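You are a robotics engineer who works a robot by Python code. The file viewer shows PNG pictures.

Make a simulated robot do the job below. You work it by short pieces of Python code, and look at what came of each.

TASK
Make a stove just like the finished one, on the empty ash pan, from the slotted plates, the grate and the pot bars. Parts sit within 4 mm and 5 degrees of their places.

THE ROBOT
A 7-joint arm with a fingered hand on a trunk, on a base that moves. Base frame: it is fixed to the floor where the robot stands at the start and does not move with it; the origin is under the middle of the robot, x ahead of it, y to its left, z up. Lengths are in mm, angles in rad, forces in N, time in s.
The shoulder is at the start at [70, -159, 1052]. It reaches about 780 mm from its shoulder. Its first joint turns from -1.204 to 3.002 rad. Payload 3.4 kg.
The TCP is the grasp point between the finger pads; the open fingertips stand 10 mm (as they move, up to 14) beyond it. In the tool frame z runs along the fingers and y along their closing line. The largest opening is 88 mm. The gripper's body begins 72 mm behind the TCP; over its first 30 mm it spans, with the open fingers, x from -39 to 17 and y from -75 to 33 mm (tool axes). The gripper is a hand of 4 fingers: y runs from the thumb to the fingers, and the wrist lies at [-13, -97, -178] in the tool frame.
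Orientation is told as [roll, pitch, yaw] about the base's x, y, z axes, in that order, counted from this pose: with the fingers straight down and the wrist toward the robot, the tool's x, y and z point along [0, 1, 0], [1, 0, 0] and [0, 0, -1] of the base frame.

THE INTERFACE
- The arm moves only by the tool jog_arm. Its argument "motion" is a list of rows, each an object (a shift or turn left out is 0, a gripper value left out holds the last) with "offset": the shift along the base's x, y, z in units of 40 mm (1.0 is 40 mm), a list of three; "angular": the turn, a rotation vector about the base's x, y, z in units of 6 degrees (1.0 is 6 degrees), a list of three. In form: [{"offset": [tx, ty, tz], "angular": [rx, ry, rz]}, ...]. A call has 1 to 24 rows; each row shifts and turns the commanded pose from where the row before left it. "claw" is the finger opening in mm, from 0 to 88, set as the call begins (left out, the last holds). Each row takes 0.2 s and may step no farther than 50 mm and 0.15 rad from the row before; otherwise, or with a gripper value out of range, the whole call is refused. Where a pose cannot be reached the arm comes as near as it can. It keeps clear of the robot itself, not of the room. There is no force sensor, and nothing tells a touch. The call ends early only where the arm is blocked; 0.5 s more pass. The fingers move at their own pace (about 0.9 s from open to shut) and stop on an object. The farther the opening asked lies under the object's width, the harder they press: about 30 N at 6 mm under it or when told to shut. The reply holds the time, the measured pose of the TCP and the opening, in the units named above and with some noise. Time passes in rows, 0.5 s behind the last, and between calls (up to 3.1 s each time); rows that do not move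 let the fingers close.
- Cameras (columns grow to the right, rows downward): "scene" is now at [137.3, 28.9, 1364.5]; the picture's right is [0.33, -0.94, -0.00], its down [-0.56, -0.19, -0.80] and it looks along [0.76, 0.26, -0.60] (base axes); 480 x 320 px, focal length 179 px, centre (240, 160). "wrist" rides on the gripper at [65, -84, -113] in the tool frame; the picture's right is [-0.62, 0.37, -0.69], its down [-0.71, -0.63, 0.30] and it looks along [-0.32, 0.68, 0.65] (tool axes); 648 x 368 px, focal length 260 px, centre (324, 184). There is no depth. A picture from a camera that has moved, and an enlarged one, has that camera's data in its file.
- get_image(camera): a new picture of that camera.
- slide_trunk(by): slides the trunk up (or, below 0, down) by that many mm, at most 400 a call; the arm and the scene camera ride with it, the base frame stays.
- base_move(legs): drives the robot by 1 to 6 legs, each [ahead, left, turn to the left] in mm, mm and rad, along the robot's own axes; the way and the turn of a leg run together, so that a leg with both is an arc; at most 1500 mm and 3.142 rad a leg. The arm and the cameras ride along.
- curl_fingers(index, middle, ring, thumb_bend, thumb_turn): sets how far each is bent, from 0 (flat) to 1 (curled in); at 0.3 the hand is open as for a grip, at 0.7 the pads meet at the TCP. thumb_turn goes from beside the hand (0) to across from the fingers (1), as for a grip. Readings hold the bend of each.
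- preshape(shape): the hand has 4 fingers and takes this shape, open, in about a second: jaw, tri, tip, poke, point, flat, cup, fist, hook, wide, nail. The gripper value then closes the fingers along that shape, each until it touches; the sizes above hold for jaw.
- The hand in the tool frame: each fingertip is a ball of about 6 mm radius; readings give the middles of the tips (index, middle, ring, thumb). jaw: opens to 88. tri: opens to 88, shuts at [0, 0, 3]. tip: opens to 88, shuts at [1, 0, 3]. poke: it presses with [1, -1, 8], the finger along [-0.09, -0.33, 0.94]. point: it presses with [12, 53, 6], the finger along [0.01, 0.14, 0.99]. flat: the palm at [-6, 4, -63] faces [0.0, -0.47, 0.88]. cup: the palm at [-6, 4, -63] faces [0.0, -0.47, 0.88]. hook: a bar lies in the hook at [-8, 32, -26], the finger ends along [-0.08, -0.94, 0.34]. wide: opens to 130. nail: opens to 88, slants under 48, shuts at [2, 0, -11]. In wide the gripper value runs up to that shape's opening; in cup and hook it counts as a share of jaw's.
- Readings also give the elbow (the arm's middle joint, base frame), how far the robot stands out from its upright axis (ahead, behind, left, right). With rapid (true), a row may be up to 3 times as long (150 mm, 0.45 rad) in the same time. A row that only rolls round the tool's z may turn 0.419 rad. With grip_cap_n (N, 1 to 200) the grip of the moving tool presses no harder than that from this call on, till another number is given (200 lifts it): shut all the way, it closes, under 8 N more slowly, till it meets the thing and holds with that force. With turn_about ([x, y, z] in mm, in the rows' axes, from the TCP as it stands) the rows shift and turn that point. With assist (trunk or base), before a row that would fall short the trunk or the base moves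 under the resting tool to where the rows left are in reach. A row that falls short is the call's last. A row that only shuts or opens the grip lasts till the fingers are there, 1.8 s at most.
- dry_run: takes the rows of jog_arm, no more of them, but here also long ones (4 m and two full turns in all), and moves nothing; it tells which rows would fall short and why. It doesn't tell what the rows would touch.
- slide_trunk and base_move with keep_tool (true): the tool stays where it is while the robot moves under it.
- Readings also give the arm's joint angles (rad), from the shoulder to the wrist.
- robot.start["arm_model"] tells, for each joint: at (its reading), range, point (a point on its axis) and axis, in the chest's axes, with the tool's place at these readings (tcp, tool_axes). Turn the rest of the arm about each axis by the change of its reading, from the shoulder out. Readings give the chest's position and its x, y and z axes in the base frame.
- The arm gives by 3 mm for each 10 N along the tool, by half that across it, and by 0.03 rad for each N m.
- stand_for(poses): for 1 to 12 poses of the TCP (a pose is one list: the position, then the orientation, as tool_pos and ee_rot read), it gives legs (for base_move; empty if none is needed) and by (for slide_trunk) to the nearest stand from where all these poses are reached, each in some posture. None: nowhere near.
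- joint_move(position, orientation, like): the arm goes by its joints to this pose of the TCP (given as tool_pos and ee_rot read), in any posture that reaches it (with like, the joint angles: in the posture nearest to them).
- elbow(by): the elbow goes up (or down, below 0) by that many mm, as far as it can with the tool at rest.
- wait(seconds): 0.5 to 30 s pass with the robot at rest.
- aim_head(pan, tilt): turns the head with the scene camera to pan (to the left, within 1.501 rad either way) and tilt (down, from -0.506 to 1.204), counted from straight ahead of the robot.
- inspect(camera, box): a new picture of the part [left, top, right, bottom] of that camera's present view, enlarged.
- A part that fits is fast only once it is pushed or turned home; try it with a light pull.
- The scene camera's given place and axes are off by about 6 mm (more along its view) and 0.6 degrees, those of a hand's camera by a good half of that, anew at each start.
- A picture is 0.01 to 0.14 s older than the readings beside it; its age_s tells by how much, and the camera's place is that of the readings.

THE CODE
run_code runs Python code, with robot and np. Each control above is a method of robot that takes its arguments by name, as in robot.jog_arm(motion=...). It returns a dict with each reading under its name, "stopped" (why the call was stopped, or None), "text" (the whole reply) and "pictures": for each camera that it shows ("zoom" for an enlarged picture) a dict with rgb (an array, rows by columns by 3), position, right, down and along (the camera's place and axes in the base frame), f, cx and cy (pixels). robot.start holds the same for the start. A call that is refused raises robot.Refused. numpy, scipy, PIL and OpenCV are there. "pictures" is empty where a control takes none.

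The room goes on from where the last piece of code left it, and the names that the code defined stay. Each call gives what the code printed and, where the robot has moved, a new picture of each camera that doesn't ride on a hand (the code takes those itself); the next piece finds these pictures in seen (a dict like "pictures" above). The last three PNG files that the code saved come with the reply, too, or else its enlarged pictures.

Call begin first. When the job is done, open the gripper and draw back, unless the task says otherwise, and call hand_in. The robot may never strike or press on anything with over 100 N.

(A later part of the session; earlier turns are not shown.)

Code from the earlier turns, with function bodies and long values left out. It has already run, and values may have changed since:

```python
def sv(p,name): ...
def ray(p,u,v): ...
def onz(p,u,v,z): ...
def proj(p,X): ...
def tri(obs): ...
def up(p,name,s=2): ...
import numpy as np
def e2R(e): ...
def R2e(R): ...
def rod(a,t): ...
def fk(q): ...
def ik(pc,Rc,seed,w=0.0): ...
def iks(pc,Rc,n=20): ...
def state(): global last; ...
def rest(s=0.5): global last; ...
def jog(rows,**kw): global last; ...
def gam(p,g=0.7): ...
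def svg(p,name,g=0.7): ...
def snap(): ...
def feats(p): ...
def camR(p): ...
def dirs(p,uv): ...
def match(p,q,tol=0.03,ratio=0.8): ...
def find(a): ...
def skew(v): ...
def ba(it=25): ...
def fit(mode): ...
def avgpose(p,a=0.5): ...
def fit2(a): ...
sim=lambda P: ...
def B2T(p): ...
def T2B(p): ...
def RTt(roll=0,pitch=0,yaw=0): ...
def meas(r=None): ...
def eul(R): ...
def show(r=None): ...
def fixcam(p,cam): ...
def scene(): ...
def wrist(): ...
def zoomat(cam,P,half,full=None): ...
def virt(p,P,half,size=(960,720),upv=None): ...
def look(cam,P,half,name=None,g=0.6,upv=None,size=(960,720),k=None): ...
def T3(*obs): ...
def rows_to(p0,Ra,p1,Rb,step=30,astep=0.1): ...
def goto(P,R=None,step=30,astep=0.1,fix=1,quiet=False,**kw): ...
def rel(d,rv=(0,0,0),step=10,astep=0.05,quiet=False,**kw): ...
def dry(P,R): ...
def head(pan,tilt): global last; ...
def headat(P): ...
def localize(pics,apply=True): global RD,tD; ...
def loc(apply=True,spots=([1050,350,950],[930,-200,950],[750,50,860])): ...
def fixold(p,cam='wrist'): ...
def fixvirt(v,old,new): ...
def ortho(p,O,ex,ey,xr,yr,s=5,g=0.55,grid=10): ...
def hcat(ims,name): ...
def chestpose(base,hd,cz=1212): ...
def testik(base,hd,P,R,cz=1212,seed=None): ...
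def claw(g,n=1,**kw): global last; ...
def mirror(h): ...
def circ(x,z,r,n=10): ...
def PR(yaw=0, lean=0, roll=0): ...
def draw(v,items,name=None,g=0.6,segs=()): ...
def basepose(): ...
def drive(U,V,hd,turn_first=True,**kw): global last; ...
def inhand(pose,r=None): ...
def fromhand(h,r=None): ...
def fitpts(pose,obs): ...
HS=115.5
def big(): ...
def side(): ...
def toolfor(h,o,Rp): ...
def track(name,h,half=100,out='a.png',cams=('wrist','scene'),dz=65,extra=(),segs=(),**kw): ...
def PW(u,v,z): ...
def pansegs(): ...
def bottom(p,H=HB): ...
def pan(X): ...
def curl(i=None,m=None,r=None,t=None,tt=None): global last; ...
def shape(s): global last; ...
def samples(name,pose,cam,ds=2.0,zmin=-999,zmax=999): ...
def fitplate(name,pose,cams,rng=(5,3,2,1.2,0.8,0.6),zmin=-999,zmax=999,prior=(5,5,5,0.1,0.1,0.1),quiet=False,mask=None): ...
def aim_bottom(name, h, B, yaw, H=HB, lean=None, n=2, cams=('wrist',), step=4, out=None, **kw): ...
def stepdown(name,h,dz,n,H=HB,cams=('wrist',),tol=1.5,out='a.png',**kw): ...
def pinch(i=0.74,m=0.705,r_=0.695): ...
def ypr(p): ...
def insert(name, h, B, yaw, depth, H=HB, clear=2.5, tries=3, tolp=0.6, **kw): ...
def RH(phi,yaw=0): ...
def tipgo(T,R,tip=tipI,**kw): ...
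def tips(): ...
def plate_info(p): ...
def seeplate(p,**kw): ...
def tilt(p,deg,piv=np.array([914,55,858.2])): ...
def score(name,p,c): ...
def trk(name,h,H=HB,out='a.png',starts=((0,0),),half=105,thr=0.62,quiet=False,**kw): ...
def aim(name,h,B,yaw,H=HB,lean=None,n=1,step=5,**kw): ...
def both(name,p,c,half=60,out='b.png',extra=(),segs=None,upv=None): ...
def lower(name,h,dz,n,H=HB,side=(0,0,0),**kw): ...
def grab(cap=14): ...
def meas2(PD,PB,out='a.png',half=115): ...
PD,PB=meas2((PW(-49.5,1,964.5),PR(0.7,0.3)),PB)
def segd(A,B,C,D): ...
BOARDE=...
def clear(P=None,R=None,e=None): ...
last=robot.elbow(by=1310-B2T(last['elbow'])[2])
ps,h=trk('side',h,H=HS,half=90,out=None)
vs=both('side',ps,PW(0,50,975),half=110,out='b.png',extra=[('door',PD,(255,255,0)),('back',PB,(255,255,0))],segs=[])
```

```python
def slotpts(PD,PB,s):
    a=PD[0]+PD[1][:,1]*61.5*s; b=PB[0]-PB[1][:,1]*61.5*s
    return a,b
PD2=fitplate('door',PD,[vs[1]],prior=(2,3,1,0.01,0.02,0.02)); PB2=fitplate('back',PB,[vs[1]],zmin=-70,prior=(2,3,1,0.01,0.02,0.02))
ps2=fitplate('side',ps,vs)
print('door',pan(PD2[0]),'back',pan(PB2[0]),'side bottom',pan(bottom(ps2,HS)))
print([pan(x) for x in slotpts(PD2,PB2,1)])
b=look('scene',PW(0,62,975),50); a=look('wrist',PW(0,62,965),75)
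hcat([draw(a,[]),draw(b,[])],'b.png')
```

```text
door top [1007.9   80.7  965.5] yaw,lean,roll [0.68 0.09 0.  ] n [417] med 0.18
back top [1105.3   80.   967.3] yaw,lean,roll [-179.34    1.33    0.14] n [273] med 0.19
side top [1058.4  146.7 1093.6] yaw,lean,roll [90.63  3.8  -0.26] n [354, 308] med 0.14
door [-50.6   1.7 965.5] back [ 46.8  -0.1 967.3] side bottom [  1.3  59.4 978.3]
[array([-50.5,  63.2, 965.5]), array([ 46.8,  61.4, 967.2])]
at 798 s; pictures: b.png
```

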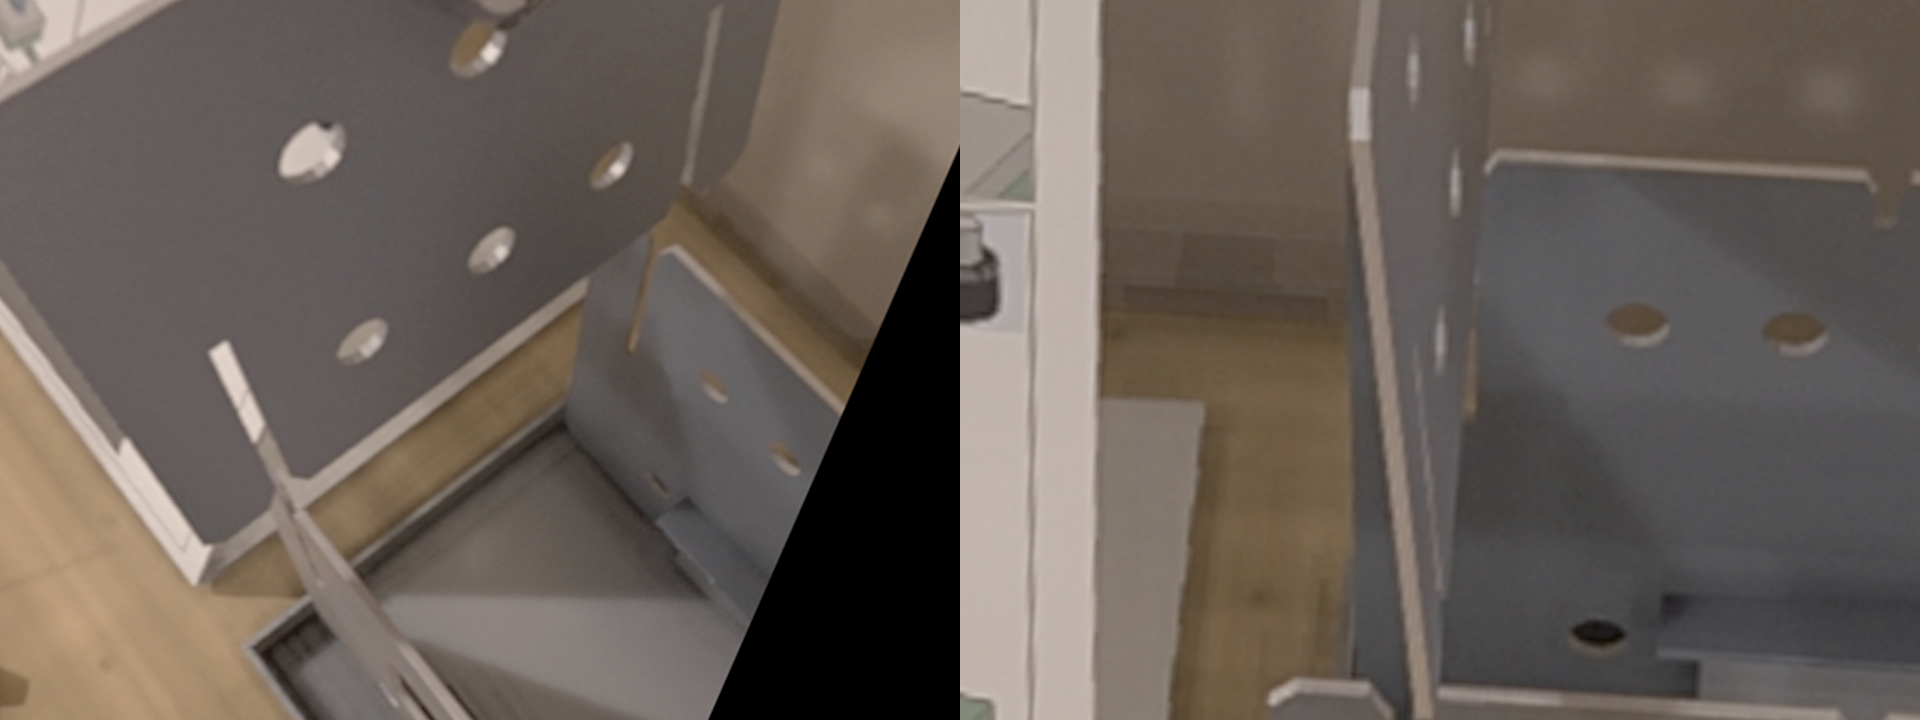

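```python
def trk2(name,h,H,c=None,half=100,out='b.png',**kw):
    p,h=trk(name,h,H=H,half=90,out=None,quiet=True,**kw)
    c=p[0]-p[1][:,2]*H/2 if c is None else c
    vs=[look(k,c,half) for k in ('wrist','scene')]
    p=fitplate(name,p,vs,quiet=True,rng=(3,2,1.2,.8,.6),**kw); h=inhand(p)
    print('  top',pan(p[0]),'bottom',pan(bottom(p,H)),'ypr',ypr(p).round(1),'hand',h[0].round(1),'tcp',pan(meas()[0]))
    if out: hcat([draw(v,[(name,p,(0,255,0))]) for v in vs],out)
    return p,h
h=inhand(ps2)
Rp=PR(89.8,2.5); P,R=toolfor(h,PW(-0.7,62.3,969)+Rp[:,2]*HS,Rp); print(P,eul(R))
goto(P,R,step=4,astep=0.02,fix=0); rest(0.5)
ps,h=trk2('side',h,HS)
b=look('scene',PW(0,62,965),50); a=look('wrist',PW(0,62,965),70)
hcat([draw(a,[]),draw(b,[])],'c.png'); clear()
```

```text
[1056.652  146.432 1069.922] [ 0.398 -4.044 88.806]
stop: None T [1055.9  148.7 1069.9] rpy [ 0.11 -3.78 88.58] gap 0.0 q [ 2.06  0.79  0.85  1.32 -0.5  -0.91 -1.11] elb [ 833. -132. 1299.] base [460.  92.] 21.5 cz 1216.5
  top [  -1.2   67.8 1085.3] bottom [ -1.1  61.8 969.9] ypr [89.7  3.  -0.1] hand [  0.    0.5 -14.9] tcp [  -1.2   68.3 1070.4]
  wrist [1067.   39. 1242.] elb [ 834. -133. 1301.] forearm-board [172, 172, 229, 229] cam-board [125, 125, 218, 218] cam [ 989.   29. 1190.]
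at 799 s; pictures: scene, b.png, c.png
```

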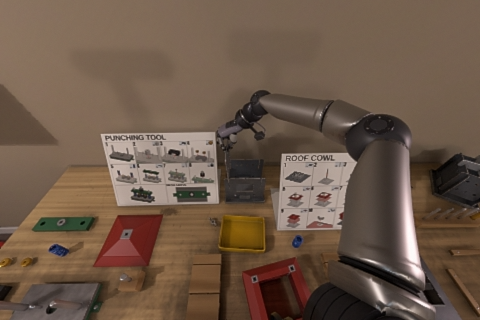

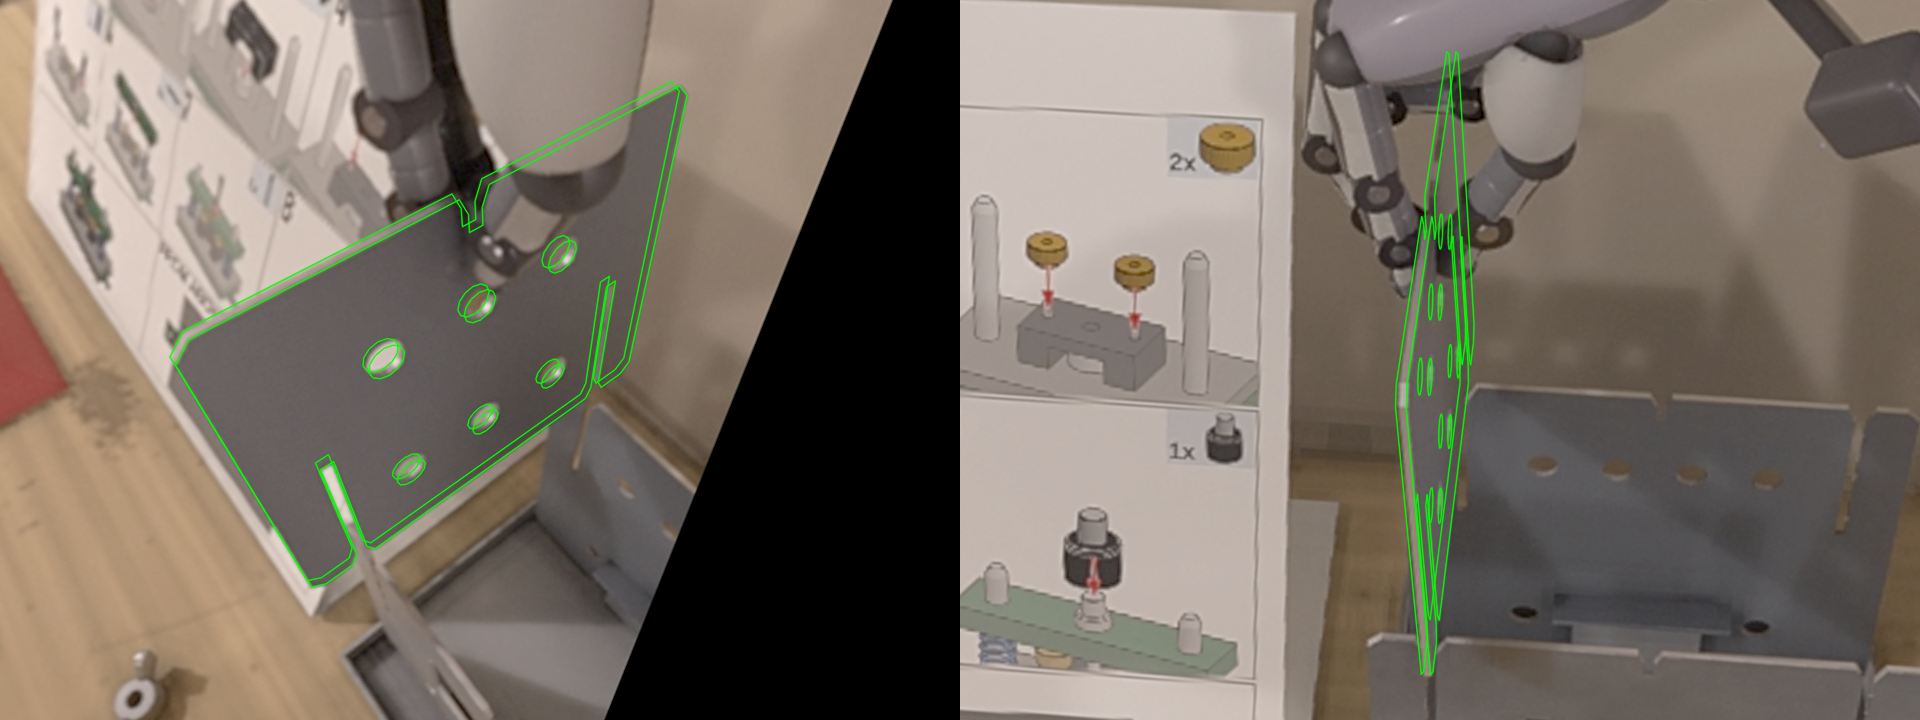

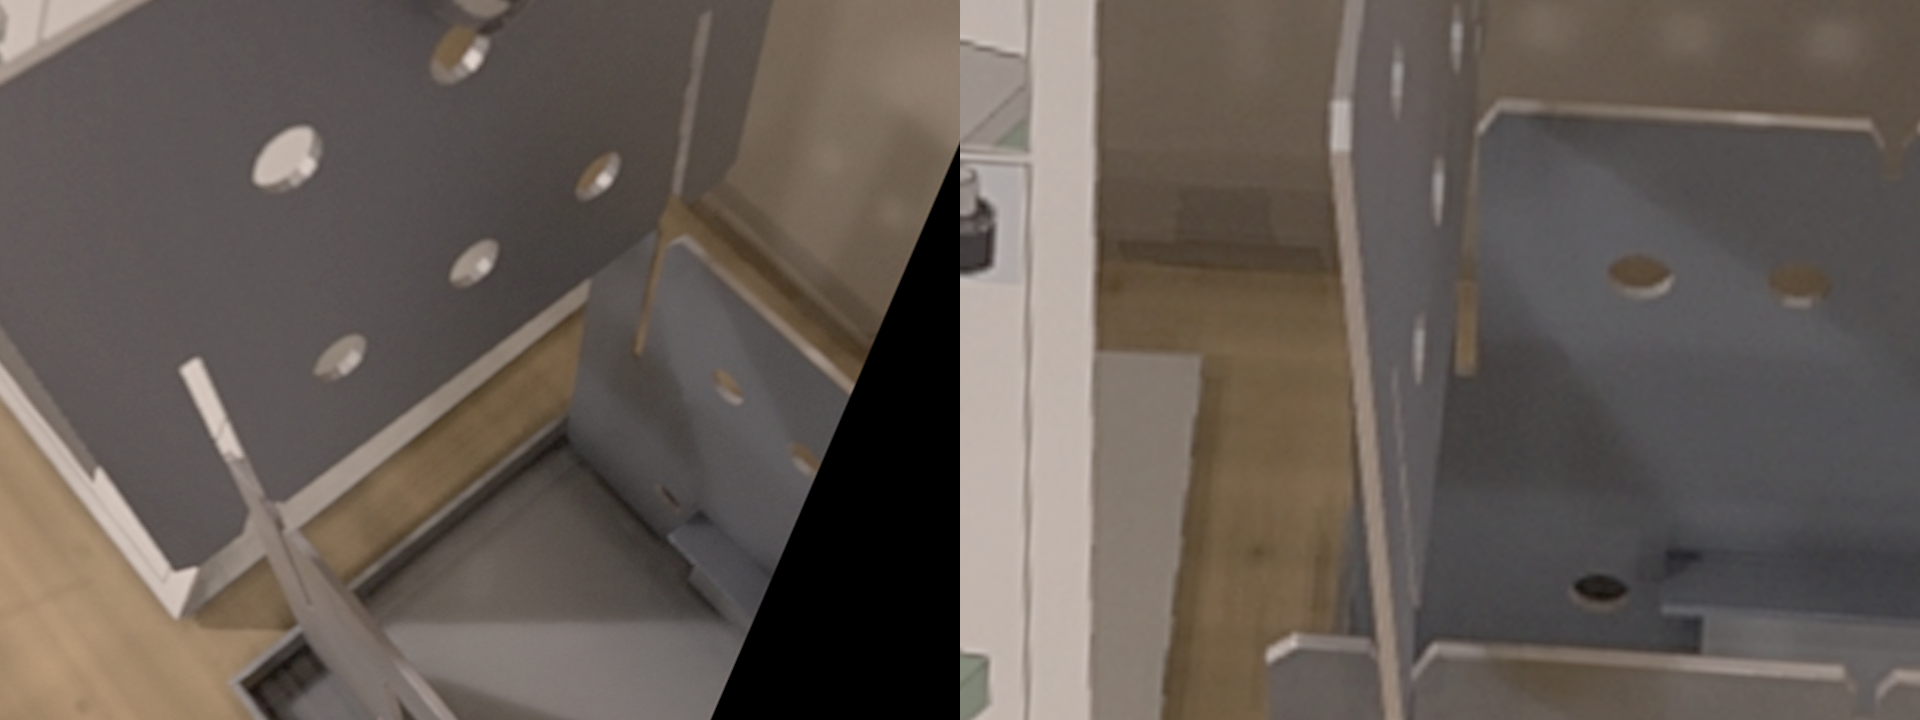

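```python
ps,h=lower('side',h,4,5,H=HS,side=(0,-0.3,0),half=90,out=None)
ps,h=trk2('side',h,HS)
clear()
```

```text
bottom [ -2.   62.5 967.9] ypr [89.7  3.2 -0.3] hand [  0.7   1.8 -15.3] tcp [  -1.8   68.3 1067.8]
   bottom [ -3.2  62.7 964.2] ypr [89.7  3.  -0.2] hand [  0.2   1.3 -16. ] tcp [  -3.4   68.5 1063.5]
   bottom [ -4.3  61.5 961. ] ypr [89.8  2.9 -0.8] hand [  1.3   0.2 -18. ] tcp [  -4.4   68.3 1058.3]
   bottom [ -3.1  63.3 956.6] ypr [89.6  2.  -0.6] hand [  0.7   0.4 -17.3] tcp [  -3.6   68.1 1054.7]
   bottom [ -4.   63.1 951.5] ypr [89.5  2.2 -0. ] hand [  0.7   1.1 -14.6] tcp [  -3.3   67.6 1052.3]
  top [  -3.9   67.1 1067.5] bottom [ -4.2  62.9 952.1] ypr [89.7  2.1  0.1] hand [  0.7   0.6 -15.2] tcp [  -3.3   67.6 1052.3]
  wrist [1066.   38. 1223.] elb [ 836. -134. 1296.] forearm-board [156, 156, 218, 218] cam-board [110, 110, 212, 212] cam [ 987.   28. 1172.]
at 805 s; pictures: scene, b.png
```

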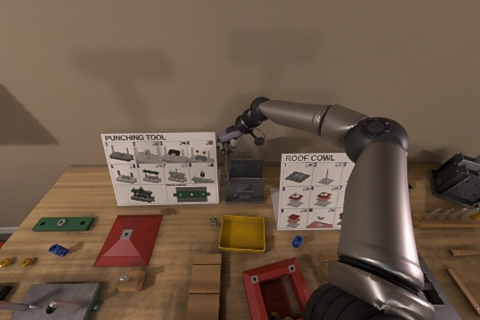

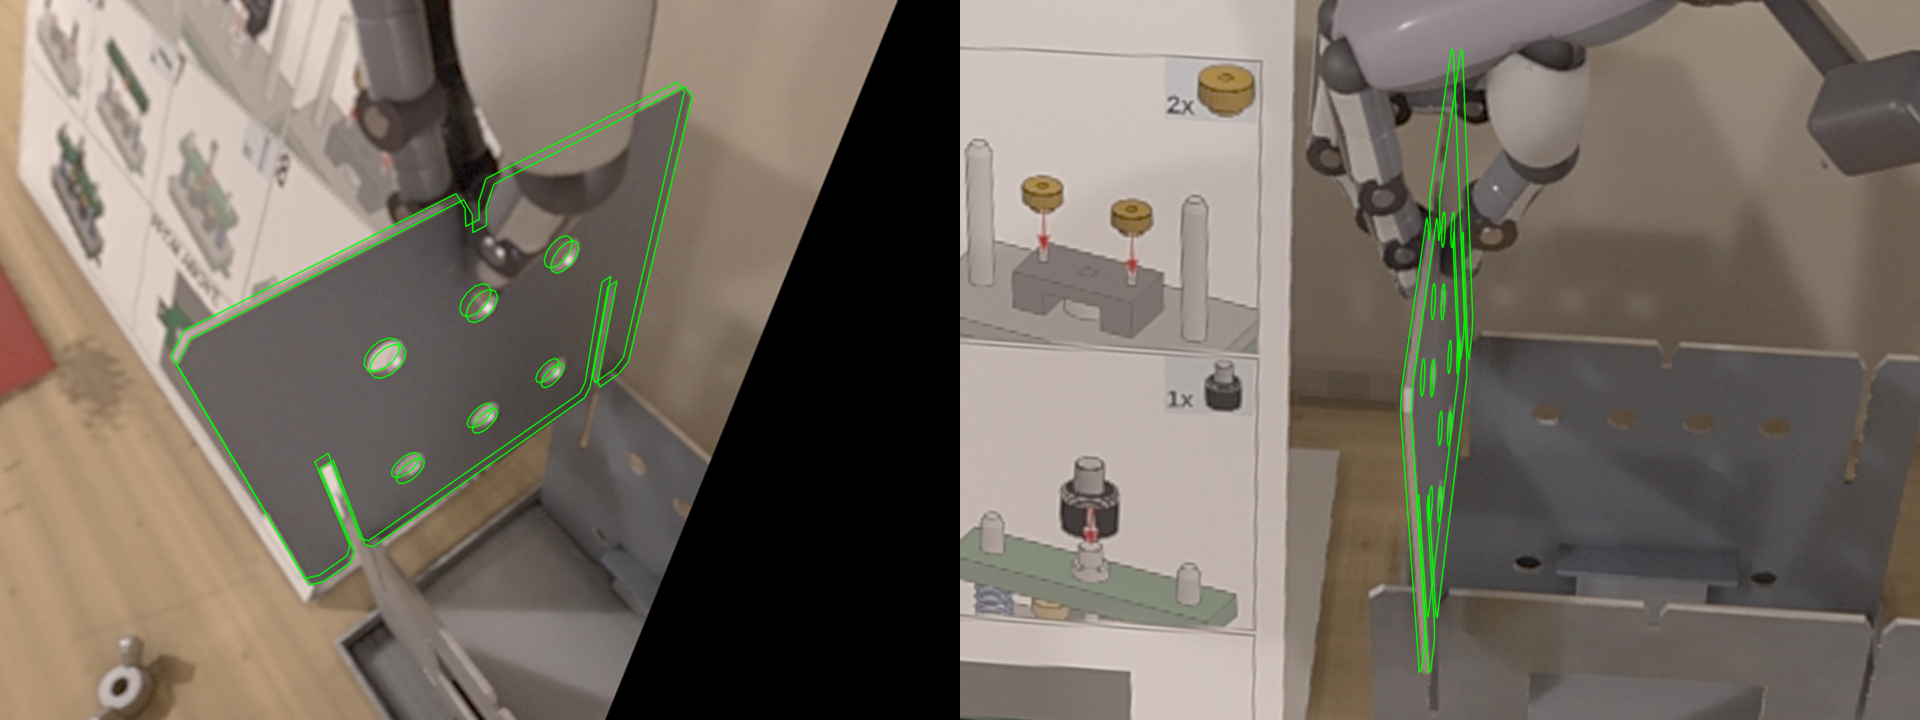

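```python
rel([3,-3.2,-3],rv=(1.5,0,0),step=2)
ps,h=trk2('side',h,HS,out=None)
ps,h=lower('side',h,8,4,H=HS,side=(0.2,-0.2,0),half=90,out=None)
ps,h=trk2('side',h,HS)
clear()
```

```text
stop: None T [1057.9  143.2 1047.5] rpy [ 0.4  -5.44 88.47] gap 0.0 q [ 2.01  0.82  0.86  1.32 -0.48 -0.88 -1.17] elb [ 834. -135. 1287.] base [460.  92.] 21.5 cz 1216.5
  top [   0.1   62.4 1063.7] bottom [ -0.5  62.3 948.2] ypr [89.9  0.1  0.3] hand [  0.2   0.3 -16.2] tcp [   0.2   63.6 1047.5]
   bottom [  0.1  62.6 939.5] ypr [89.6  0.3  0.4] hand [  1.1   1.  -15.5] tcp [   1.9   63.6 1039.5]
   bottom [ -0.4  62.7 931.2] ypr [89.8  0.7  0.3] hand [ -0.1   1.6 -15.5] tcp [  -0.1   63.9 1031.1]
   bottom [  1.3  63.1 925.4] ypr [89.6  0.3  0.2] hand [  0.4   2.  -16. ] tcp [   1.9   63.2 1024.8]
   bottom [  0.9  61.9 916.3] ypr [89.4  0.5  0.3] hand [  0.3  -0.  -15.7] tcp [   1.7   64.5 1016.1]
  top [   1.6   63.5 1031.3] bottom [  1.   62.  915.9] ypr [89.3  0.7  0.3] hand [  0.2   0.5 -15.3] tcp [   1.7   64.5 1016.1]
  wrist [1071.   30. 1184.] elb [ 840. -135. 1274.] forearm-board [119, 119, 200, 200] cam-board [77, 77, 202, 199] cam [ 992.   22. 1132.]
at 811 s; pictures: scene, b.png
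```

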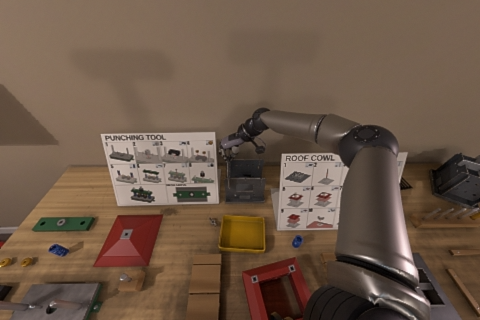

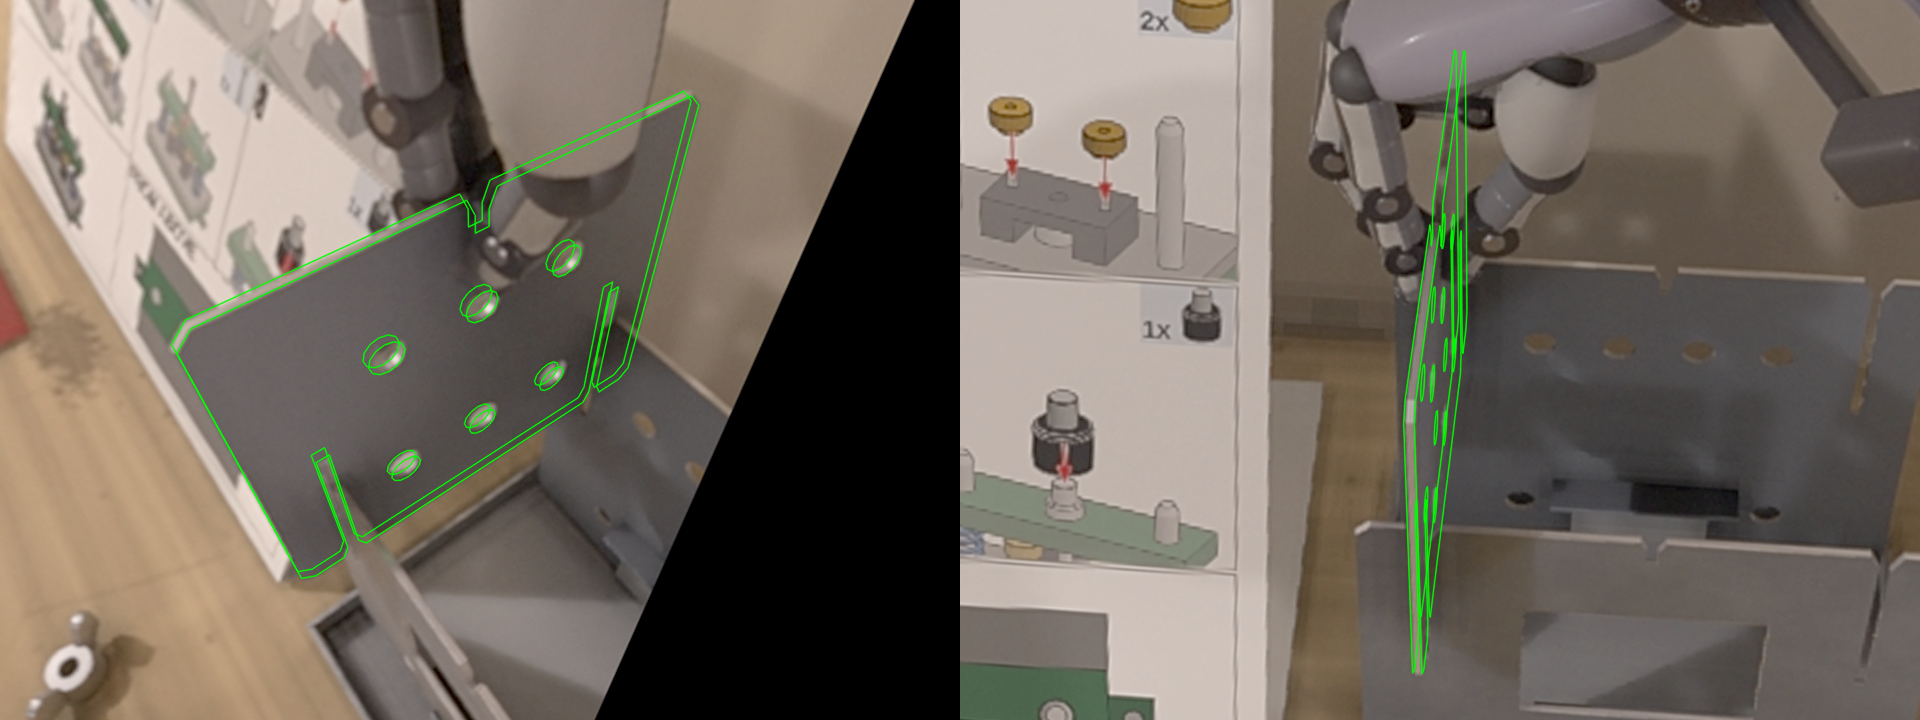

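```python
rel([-1.3,-0.8,-3],step=2)
ps,h=lower('side',h,4,5,H=HS,side=(0,0,0),half=90,out=None,zmin=-100)
ps,h=trk2('side',h,HS)
clear()
```

```text
stop: None T [1057.6  143.8 1013.9] rpy [ 0.52 -5.44 88.47] gap 0.0 q [ 1.93  0.82  0.86  1.32 -0.46 -0.82 -1.23] elb [ 842. -133. 1273.] base [460.  92.] 21.5 cz 1216.5
   bottom [  1.   63.4 909.8] ypr [89.4 -0.9  0. ] hand [  0.4   0.7 -15.9] tcp [   1.2   62.4 1009.4]
   bottom [ -0.   63.8 905.6] ypr [89.4 -0.7 -0.3] hand [  0.3   0.5 -15.4] tcp [  -0.3   63.4 1005.7]
   bottom [ -0.3  63.5 901.7] ypr [89.3 -0.5 -0.3] hand [  0.5   1.  -15.9] tcp [  -0.5   63.1 1001.2]
   bottom [  1.9  62.5 897.2] ypr [89.3  0.5 -1.1] hand [  0.1   0.9 -14.8] tcp [ -0.2  64.1 997.9]
   bottom [  1.1  63.1 893.5] ypr [89.3  0.5 -0.9] hand [  0.1   1.8 -15. ] tcp [ -0.7  63.8 993.8]
  top [  -0.3   64.4 1008.8] bottom [  0.8  60.9 893.4] ypr [89.9  1.7 -0.6] hand [ -0.2   2.1 -14.9] tcp [ -0.7  63.8 993.8]
  wrist [1069.   30. 1162.] elb [ 844. -129. 1262.] forearm-board [100, 100, 191, 191] cam-board [67, 67, 202, 193] cam [ 990.   21. 1110.]
at 816 s; pictures: scene, b.png
```

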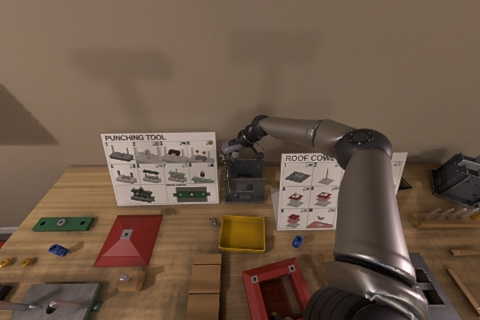

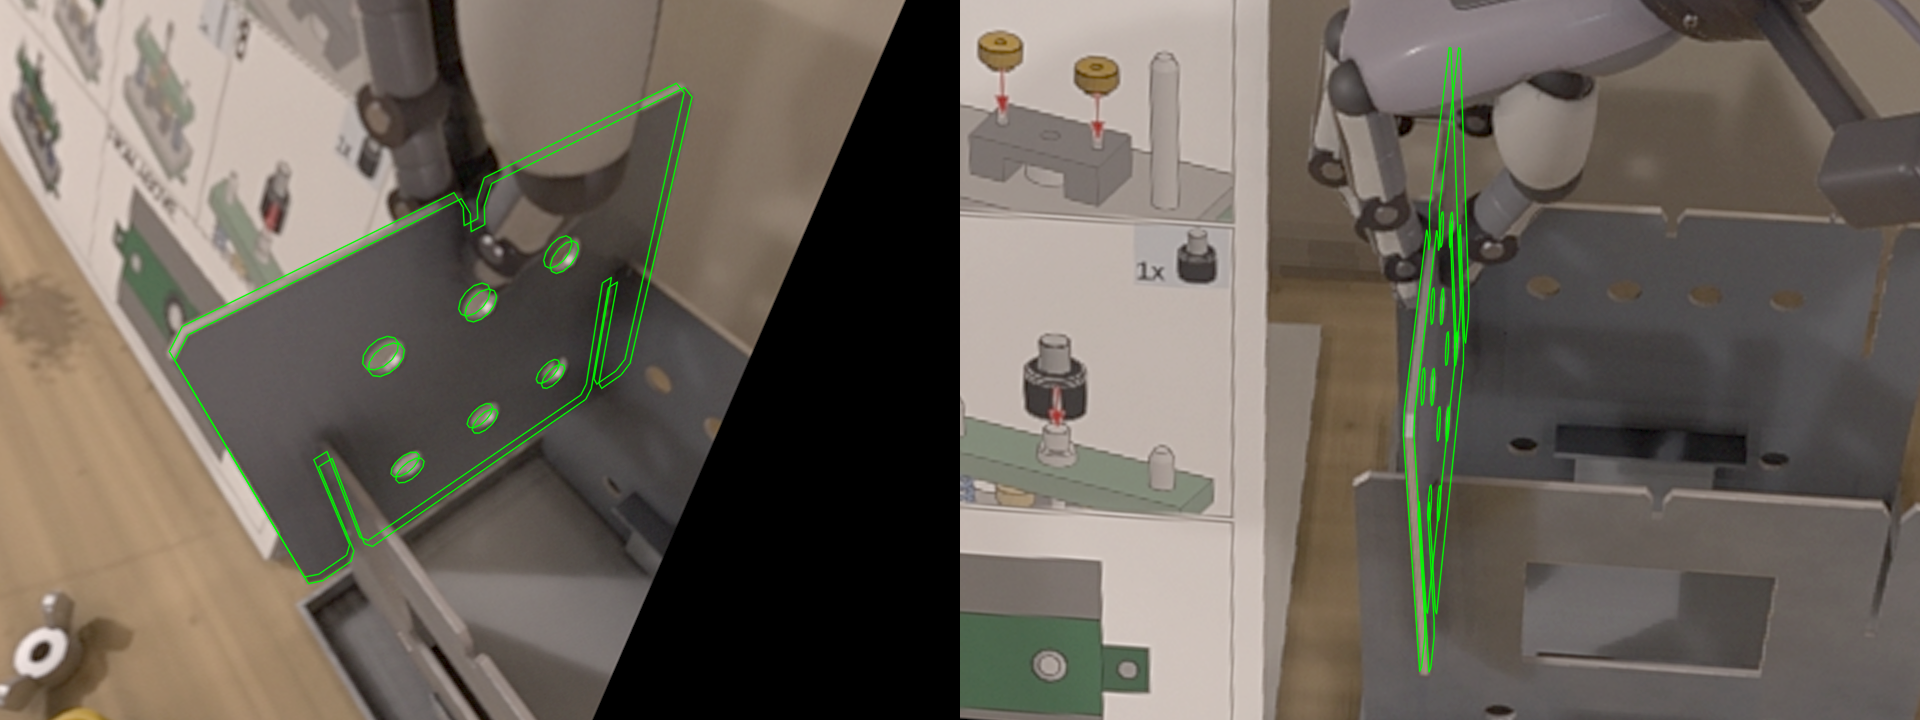

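```python
ps,h=lower('side',h,7,5,H=HS,side=(0,-0.2,0),half=90,out=None,zmin=-100)
clear()
ps,h=lower('side',h,3,4,H=HS,side=(0,0,0),half=90,out=None,zmin=-100)
ps,h=trk2('side',h,HS)
clear()
```

```text
bottom [  0.4  62.7 886. ] ypr [89.5  0.4 -0.3] hand [ -0.6   0.5 -15.5] tcp [ -0.8  64.5 986. ]
   bottom [ -0.4  63.5 880.5] ypr [89.6 -0.5 -0.7] hand [ -0.1   0.8 -14.9] tcp [ -2.2  63.3 981. ]
   bottom [  0.8  64.9 874.2] ypr [89.7 -1.5 -0.5] hand [  0.1   0.7 -15.1] tcp [ -0.3  62.6 974.6]
   bottom [  1.5  65.3 866.2] ypr [89.8 -1.4 -0.5] hand [ -0.2   0.6 -16.4] tcp [  0.2  63.5 965.3]
   bottom [  0.6  65.2 859.4] ypr [89.8 -1.3 -1.4] hand [ -0.3   0.2 -15.9] tcp [ -2.6  64.  959. ]
  wrist [1066.   29. 1127.] elb [ 844. -126. 1244.] forearm-board [72, 72, 181, 181] cam-board [64, 59, 204, 183] cam [ 988.   22. 1075.]
   bottom [  1.4  65.  856.4] ypr [90.  -1.3 -1.8] hand [  0.4   0.3 -15.7] tcp [ -2.   63.6 956.1]
   bottom [  1.2  64.1 852.6] ypr [90.  -1.  -1.6] hand [  0.1   0.6 -15.7] tcp [ -2.1  62.9 952.3]
   bottom [  0.7  64.  850. ] ypr [90.  -1.2 -0.9] hand [  0.8   0.2 -16.2] tcp [ -0.4  62.9 949.3]
   bottom [  1.1  64.2 848.6] ypr [89.7 -1.  -0.8] hand [ -0.1   0.3 -16.4] tcp [ -0.8  63.5 947.7]
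  top [ -0.3  63.2 963.3] bottom [  0.6  62.3 847.8] ypr [90.6  0.5 -0.4] hand [ -0.5   1.3 -15.6] tcp [ -0.8  63.5 947.7]
  wrist [1068.   29. 1115.] elb [ 847. -125. 1240.] forearm-board [63, 63, 178, 178] cam-board [66, 57, 205, 179] cam [ 989.   21. 1064.]
at 824 s; pictures: scene, b.png
```

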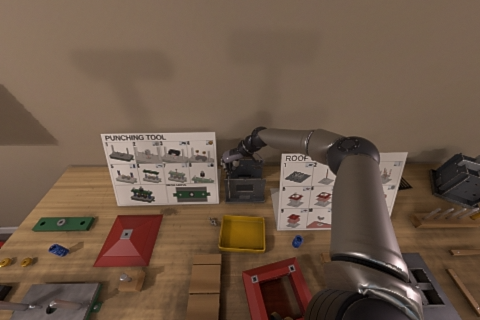

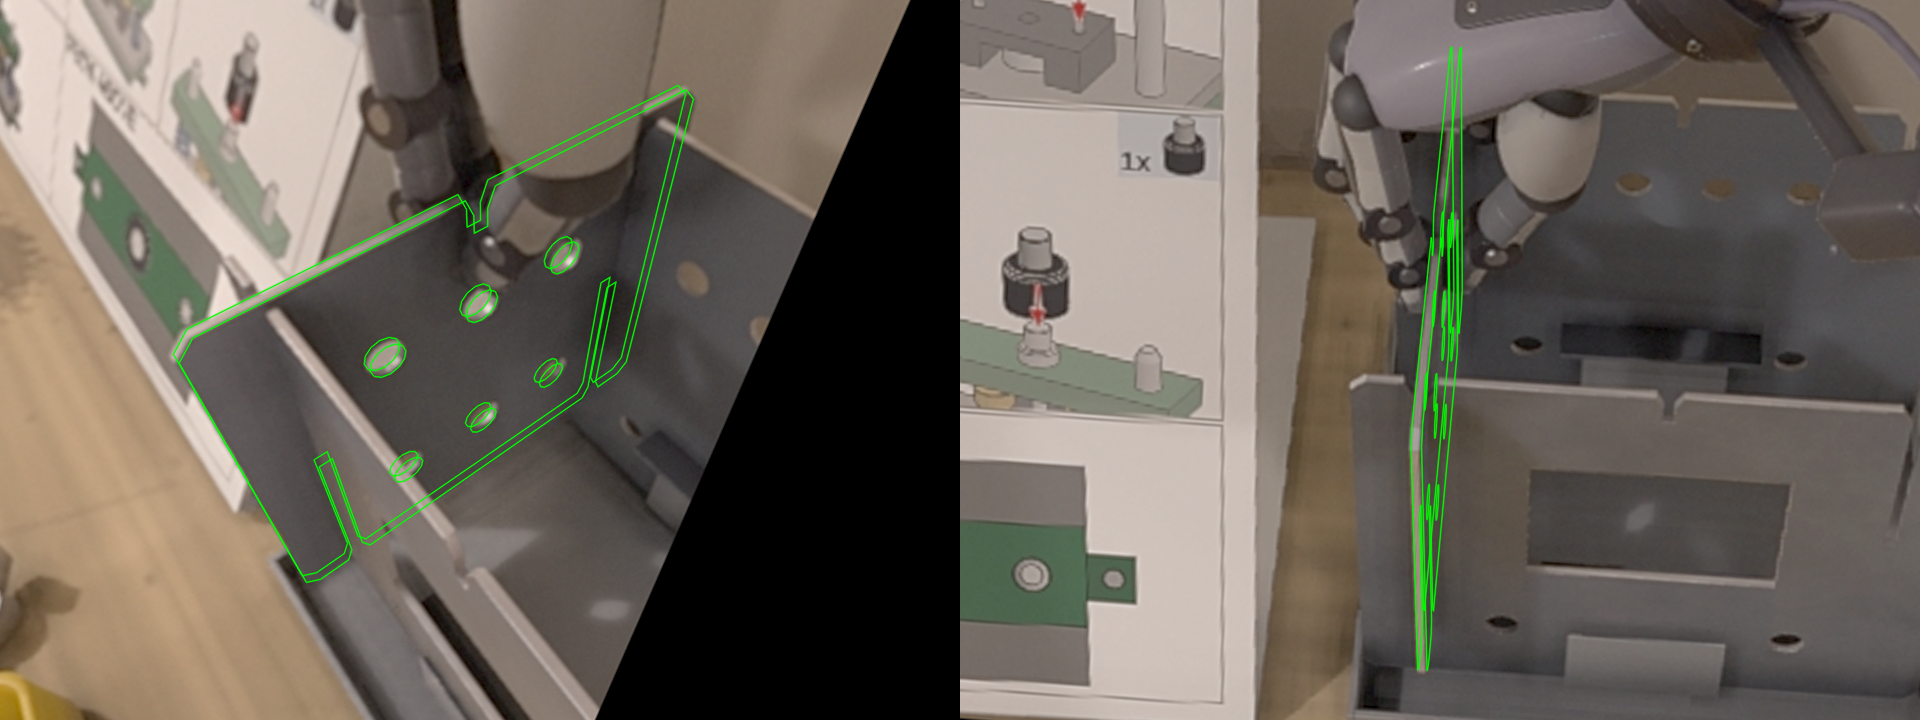

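```python
ps,h=lower('side',h,2,1,H=HS,half=90,out=None,zmin=-100)
show()
rel([0,0,1.5])
claw(16,3); print(tips())
rel([0,0,45],step=8)
clear()
vs=[look(k,PW(0,40,930),110) for k in ('wrist','scene')]
PL=fitplate('side',(PW(0,62.5,964.3),PR(89.8,0)),vs,zmin=-60); print(pan(PL[0]))
hcat([draw(v,[('side',PL,(0,255,0))]) for v in vs],'b.png')
```

```text
bottom [  1.   64.3 848.3] ypr [89.8 -1.  -0.7] hand [ -0.3   0.3 -16.6] tcp [ -0.8  63.7 947.2]
   blocked
stop: None T [1056.9  143.3  947.2] rpy [ 0.4  -5.56 88.47] gap 0.0 q [ 1.76  0.79  0.89  1.26 -0.42 -0.74 -1.35] elb [ 849. -124. 1238.] base [460.  92.] 21.5 cz 1216.5
stop: None T [1056.9  144.2  947.3] rpy [ 0.4  -5.56 88.47] gap 0.0 q [ 1.76  0.79  0.89  1.26 -0.42 -0.74 -1.35] elb [ 849. -124. 1238.] base [460.  92.] 21.5 cz 1216.6
[[1048.75   156.772  945.388]
 [1065.35   156.685  944.803]
 [1077.444  131.832  993.408]
 [1056.385  127.945  943.104]]
stop: None T [1056.4  143.7  991.9] rpy [ 0.4  -5.44 88.47] gap 18.1 q [ 1.88  0.81  0.86  1.3  -0.44 -0.79 -1.27] elb [ 846. -131. 1262.] base [460.  92.] 21.5 cz 1216.5
  wrist [1068.   30. 1160.] elb [ 846. -131. 1262.] forearm-board [99, 99, 190, 190] cam-board [67, 67, 202, 193] cam [ 989.   22. 1108.]
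side top [1059.7  144.2  959.9] yaw,lean,roll [89.88 -0.21  0.57] n [142, 135] med 0.18
[  2.   64.6 959.9]
at 828 s; pictures: scene, b.png
```

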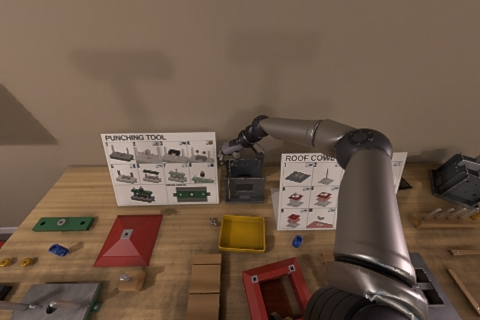

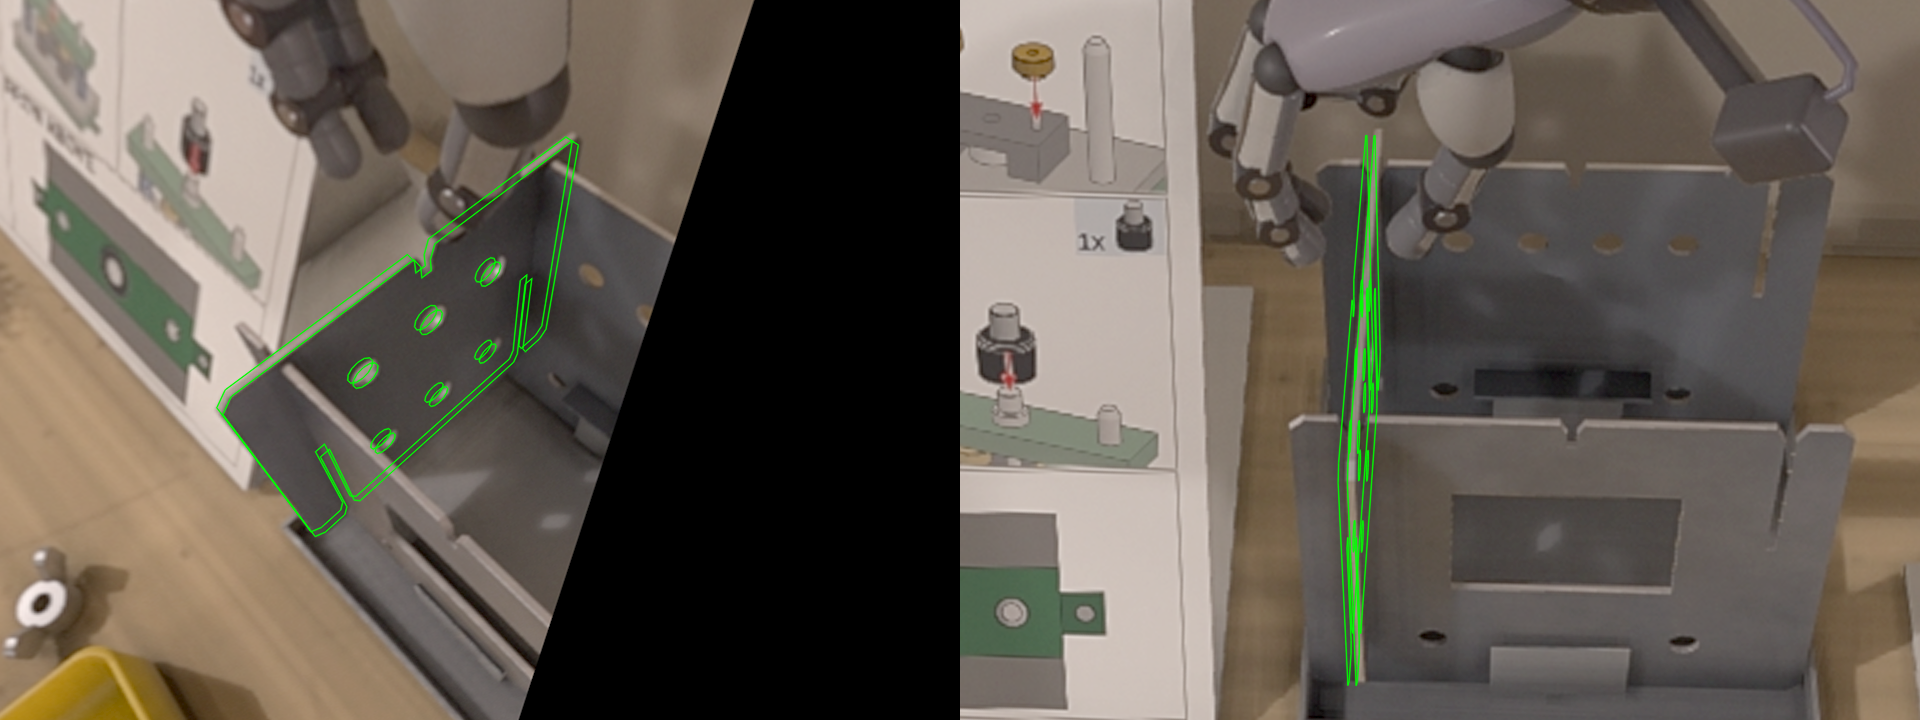

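```python
rel([0,0,50],step=15,quiet=True)
goto([900,170,1060],RTt(0,0,85),step=25,fix=0)
goto([852,245,1050],RTt(0,0,17),step=25,astep=0.12,fix=0)
claw(30)
drive(255,-260,5,turn_first=False)
headat([900,-100,880]); loc(); show()
```

```text
stop: None T [ 899.8  170.5 1060.2] rpy [-0.06  0.06 85.26] gap 18.1 q [ 2.54  0.8   0.48  2.09 -0.72 -0.47 -0.6 ] elb [ 782. -158. 1372.] base [460.  92.] 21.5 cz 1215.4
stop: None T [ 850.7  244.8 1049.9] rpy [ 0.    0.11 16.96] gap 18.1 q [ 2.49  0.26  0.78  2.25 -1.81 -0.9   2.03] elb [ 775.  -12. 1424.] base [460.  92.] 21.5 cz 1215.8
stop: None T [ 675.  -216.5 1049.8] rpy [0.06 0.11 1.09] gap 30.1 q [ 2.49  0.26  0.78  2.25 -1.81 -0.9   2.03] elb [ 525. -444. 1421.] base [ 250. -259.] 6.0 cz 1216.6
localize: dyaw -0.49 deg, d 0.1 -8.8; inliers 472 of 1017, med 0.74
stop: None T [ 671.8 -223.7 1048.2] rpy [0.06 0.   0.6 ] gap 30.1 q [ 2.49  0.26  0.78  2.25 -1.81 -0.9   2.03] elb [ 523. -450. 1423.] base [ 248. -262.] 5.5 cz 1216.4
at 842 s; pictures: scene, 1457_zoom.png, 1458_zoom.png, 1459_zoom.png
```

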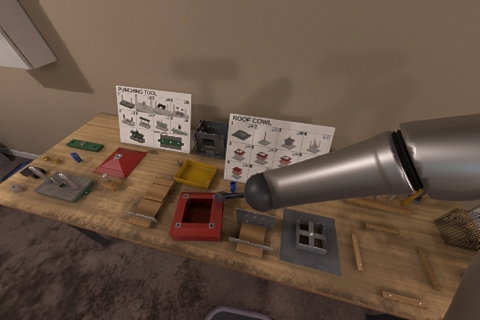

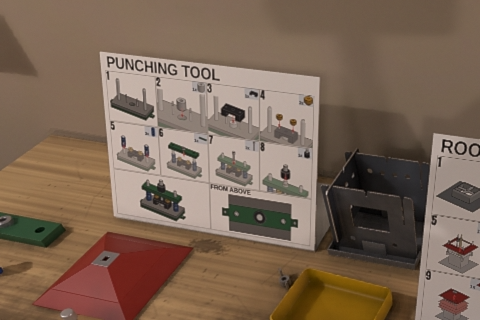

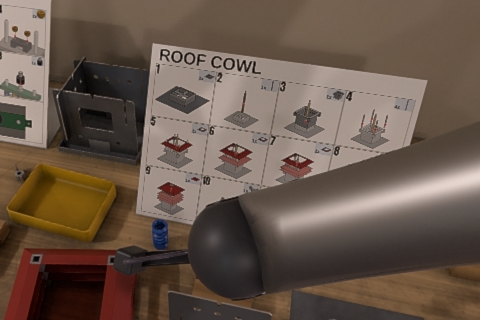

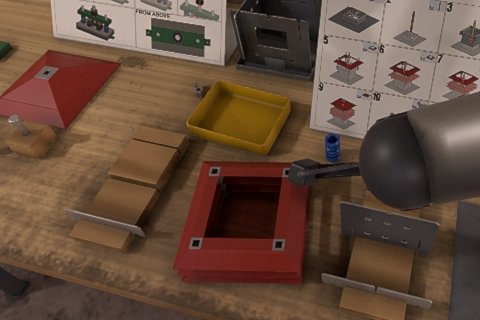

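```python
last=robot.elbow(by=1250-B2T(last['elbow'])[2]); show()
goto([676,-223.5,984],RTt(0,0,0.6),step=15)
headat([680,-224,880])
vs=[look(k,[676,-223.5,900],95) for k in ('wrist','scene')]
ps=fitplate('side',(np.array([676,-223.5,944.5]),PR(0.6,-2.4)),vs,zmin=-90,rng=(8,5,3,2,1,.6))
print(fitplate('side',ps,vs[:1],zmin=-90)[0])
hcat([draw(v,[('side',ps,(0,255,0))]) for v in vs],'b.png')
```

```text
stop: None T [ 671.9 -223.8 1047.9] rpy [0.06 0.   0.6 ] gap 30.1 q [ 1.73  0.61  1.46  2.25 -2.11 -1.58  1.74] elb [ 591. -528. 1257.] base [ 248. -262.] 5.5 cz 1216.7
stop: None T [ 675.5 -222.4  985.2] rpy [0.06 0.   0.6 ] gap 30.1 q [ 1.61  0.58  1.33  2.21 -2.31 -1.5   1.8 ] elb [ 595. -523. 1224.] base [ 248. -262.] 5.5 cz 1220.1
side top [ 675.6 -223.   944.5] yaw,lean,roll [ 0.27 -2.67 -0.21] n [246, 202] med 0.18
side top [ 674.7 -222.7  946.3] yaw,lean,roll [ 0.79 -2.69 -0.18] n [243] med 0.15
[ 674.717 -222.687  946.258]
at 847 s; pictures: scene, b.png
```

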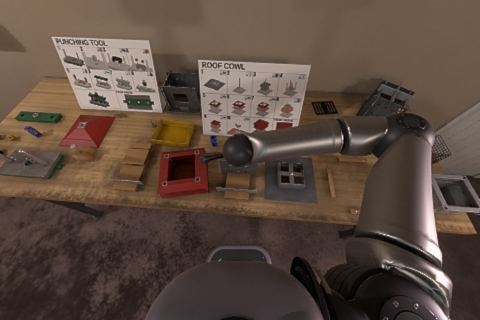

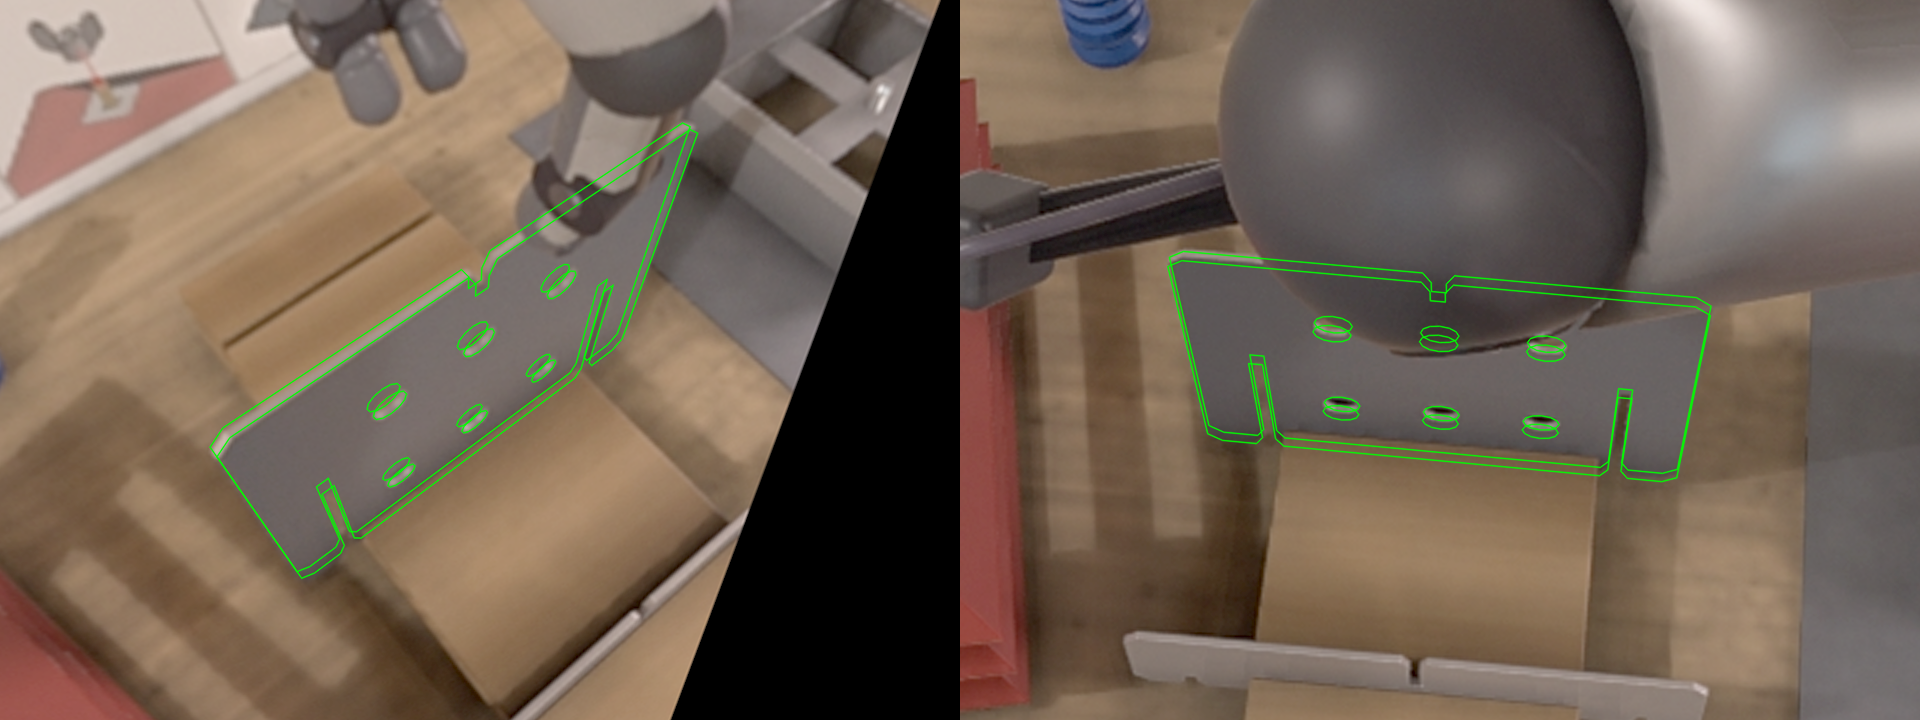

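```python
goto([676,-222.8,927],RTt(0,0,0.6),step=12)
a=look('wrist',[675,-223,900],95)
ps=fitplate('side',ps,[a],zmin=-90)
p,R=meas(); tgt=ps[0]-ps[1][:,2]*18.5+np.array([0.8,0,0]); print(tgt-p)
rel(np.clip(tgt-p,-3,3))
grab()
a=look('wrist',[675,-223,900],95)
ps=fitplate('side',ps,[a],zmin=-90); h=inhand(ps)
rel([0,0,8],step=4)
ps,h=trk('side',h,H=HS,half=90,zmin=-90)
rel([0,0,30],step=5)
ps,h=trk('side',h,H=HS,half=90)
```

```text
stop: None T [ 674.7 -224.3  927. ] rpy [0.06 0.   0.6 ] gap 30.1 q [ 1.52  0.57  1.24  2.16 -2.45 -1.44  1.85] elb [ 595. -521. 1188.] base [ 248. -262.] 5.5 cz 1210.4
side top [ 675.  -223.   945.8] yaw,lean,roll [ 0.78 -2.38  0.09] n [200] med 0.07
[1.899 1.324 0.355]
stop: None T [ 676.6 -223.9  927.7] rpy [0.06 0.   0.6 ] gap 30.1 q [ 1.52  0.56  1.24  2.16 -2.45 -1.44  1.85] elb [ 595. -515. 1188.] base [ 248. -262.] 5.5 cz 1210.5
grip [[7.3, 2.2, 4.8], [-6.0, 3.2, 3.5], [-21.7, -8.6, -51.4], [-0.3, -5.4, 1.4]] [0.69, 0.71, 0.99, 0.69, 1.0]
side top [ 673.4 -223.3  946.4] yaw,lean,roll [ 0.74 -3.84  0.02] n [230] med 0.14
stop: None T [ 677.2 -223.1  935.3] rpy [0.06 0.   0.6 ] gap 0.0 q [ 1.54  0.56  1.25  2.17 -2.43 -1.45  1.84] elb [ 596. -517. 1195.] base [ 248. -262.] 5.5 cz 1210.4
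  score 0.92 top [ 673.9 -222.3  953.9] ypr [ 0.8 -3.2 -0.9] hand [  0.9  -3.3 -18.6] [ 0.2 -3.2 -1. ] bottom [ 680.3 -224.1  838.6]
stop: None T [ 676.5 -224.2  966.3] rpy [0.06 0.   0.6 ] gap 0.0 q [ 1.61  0.59  1.3   2.21 -2.34 -1.48  1.82] elb [ 593. -523. 1214.] base [ 248. -262.] 5.5 cz 1210.4
  score 0.92 top [ 675.9 -224.1  984.7] ypr [ 1.5  3.4 -0.3] hand [  0.1  -0.5 -18.4] [ 0.9  3.4 -0.3] bottom [ 669.1 -224.8  869.4]
at 859 s; pictures: scene, a.png
```

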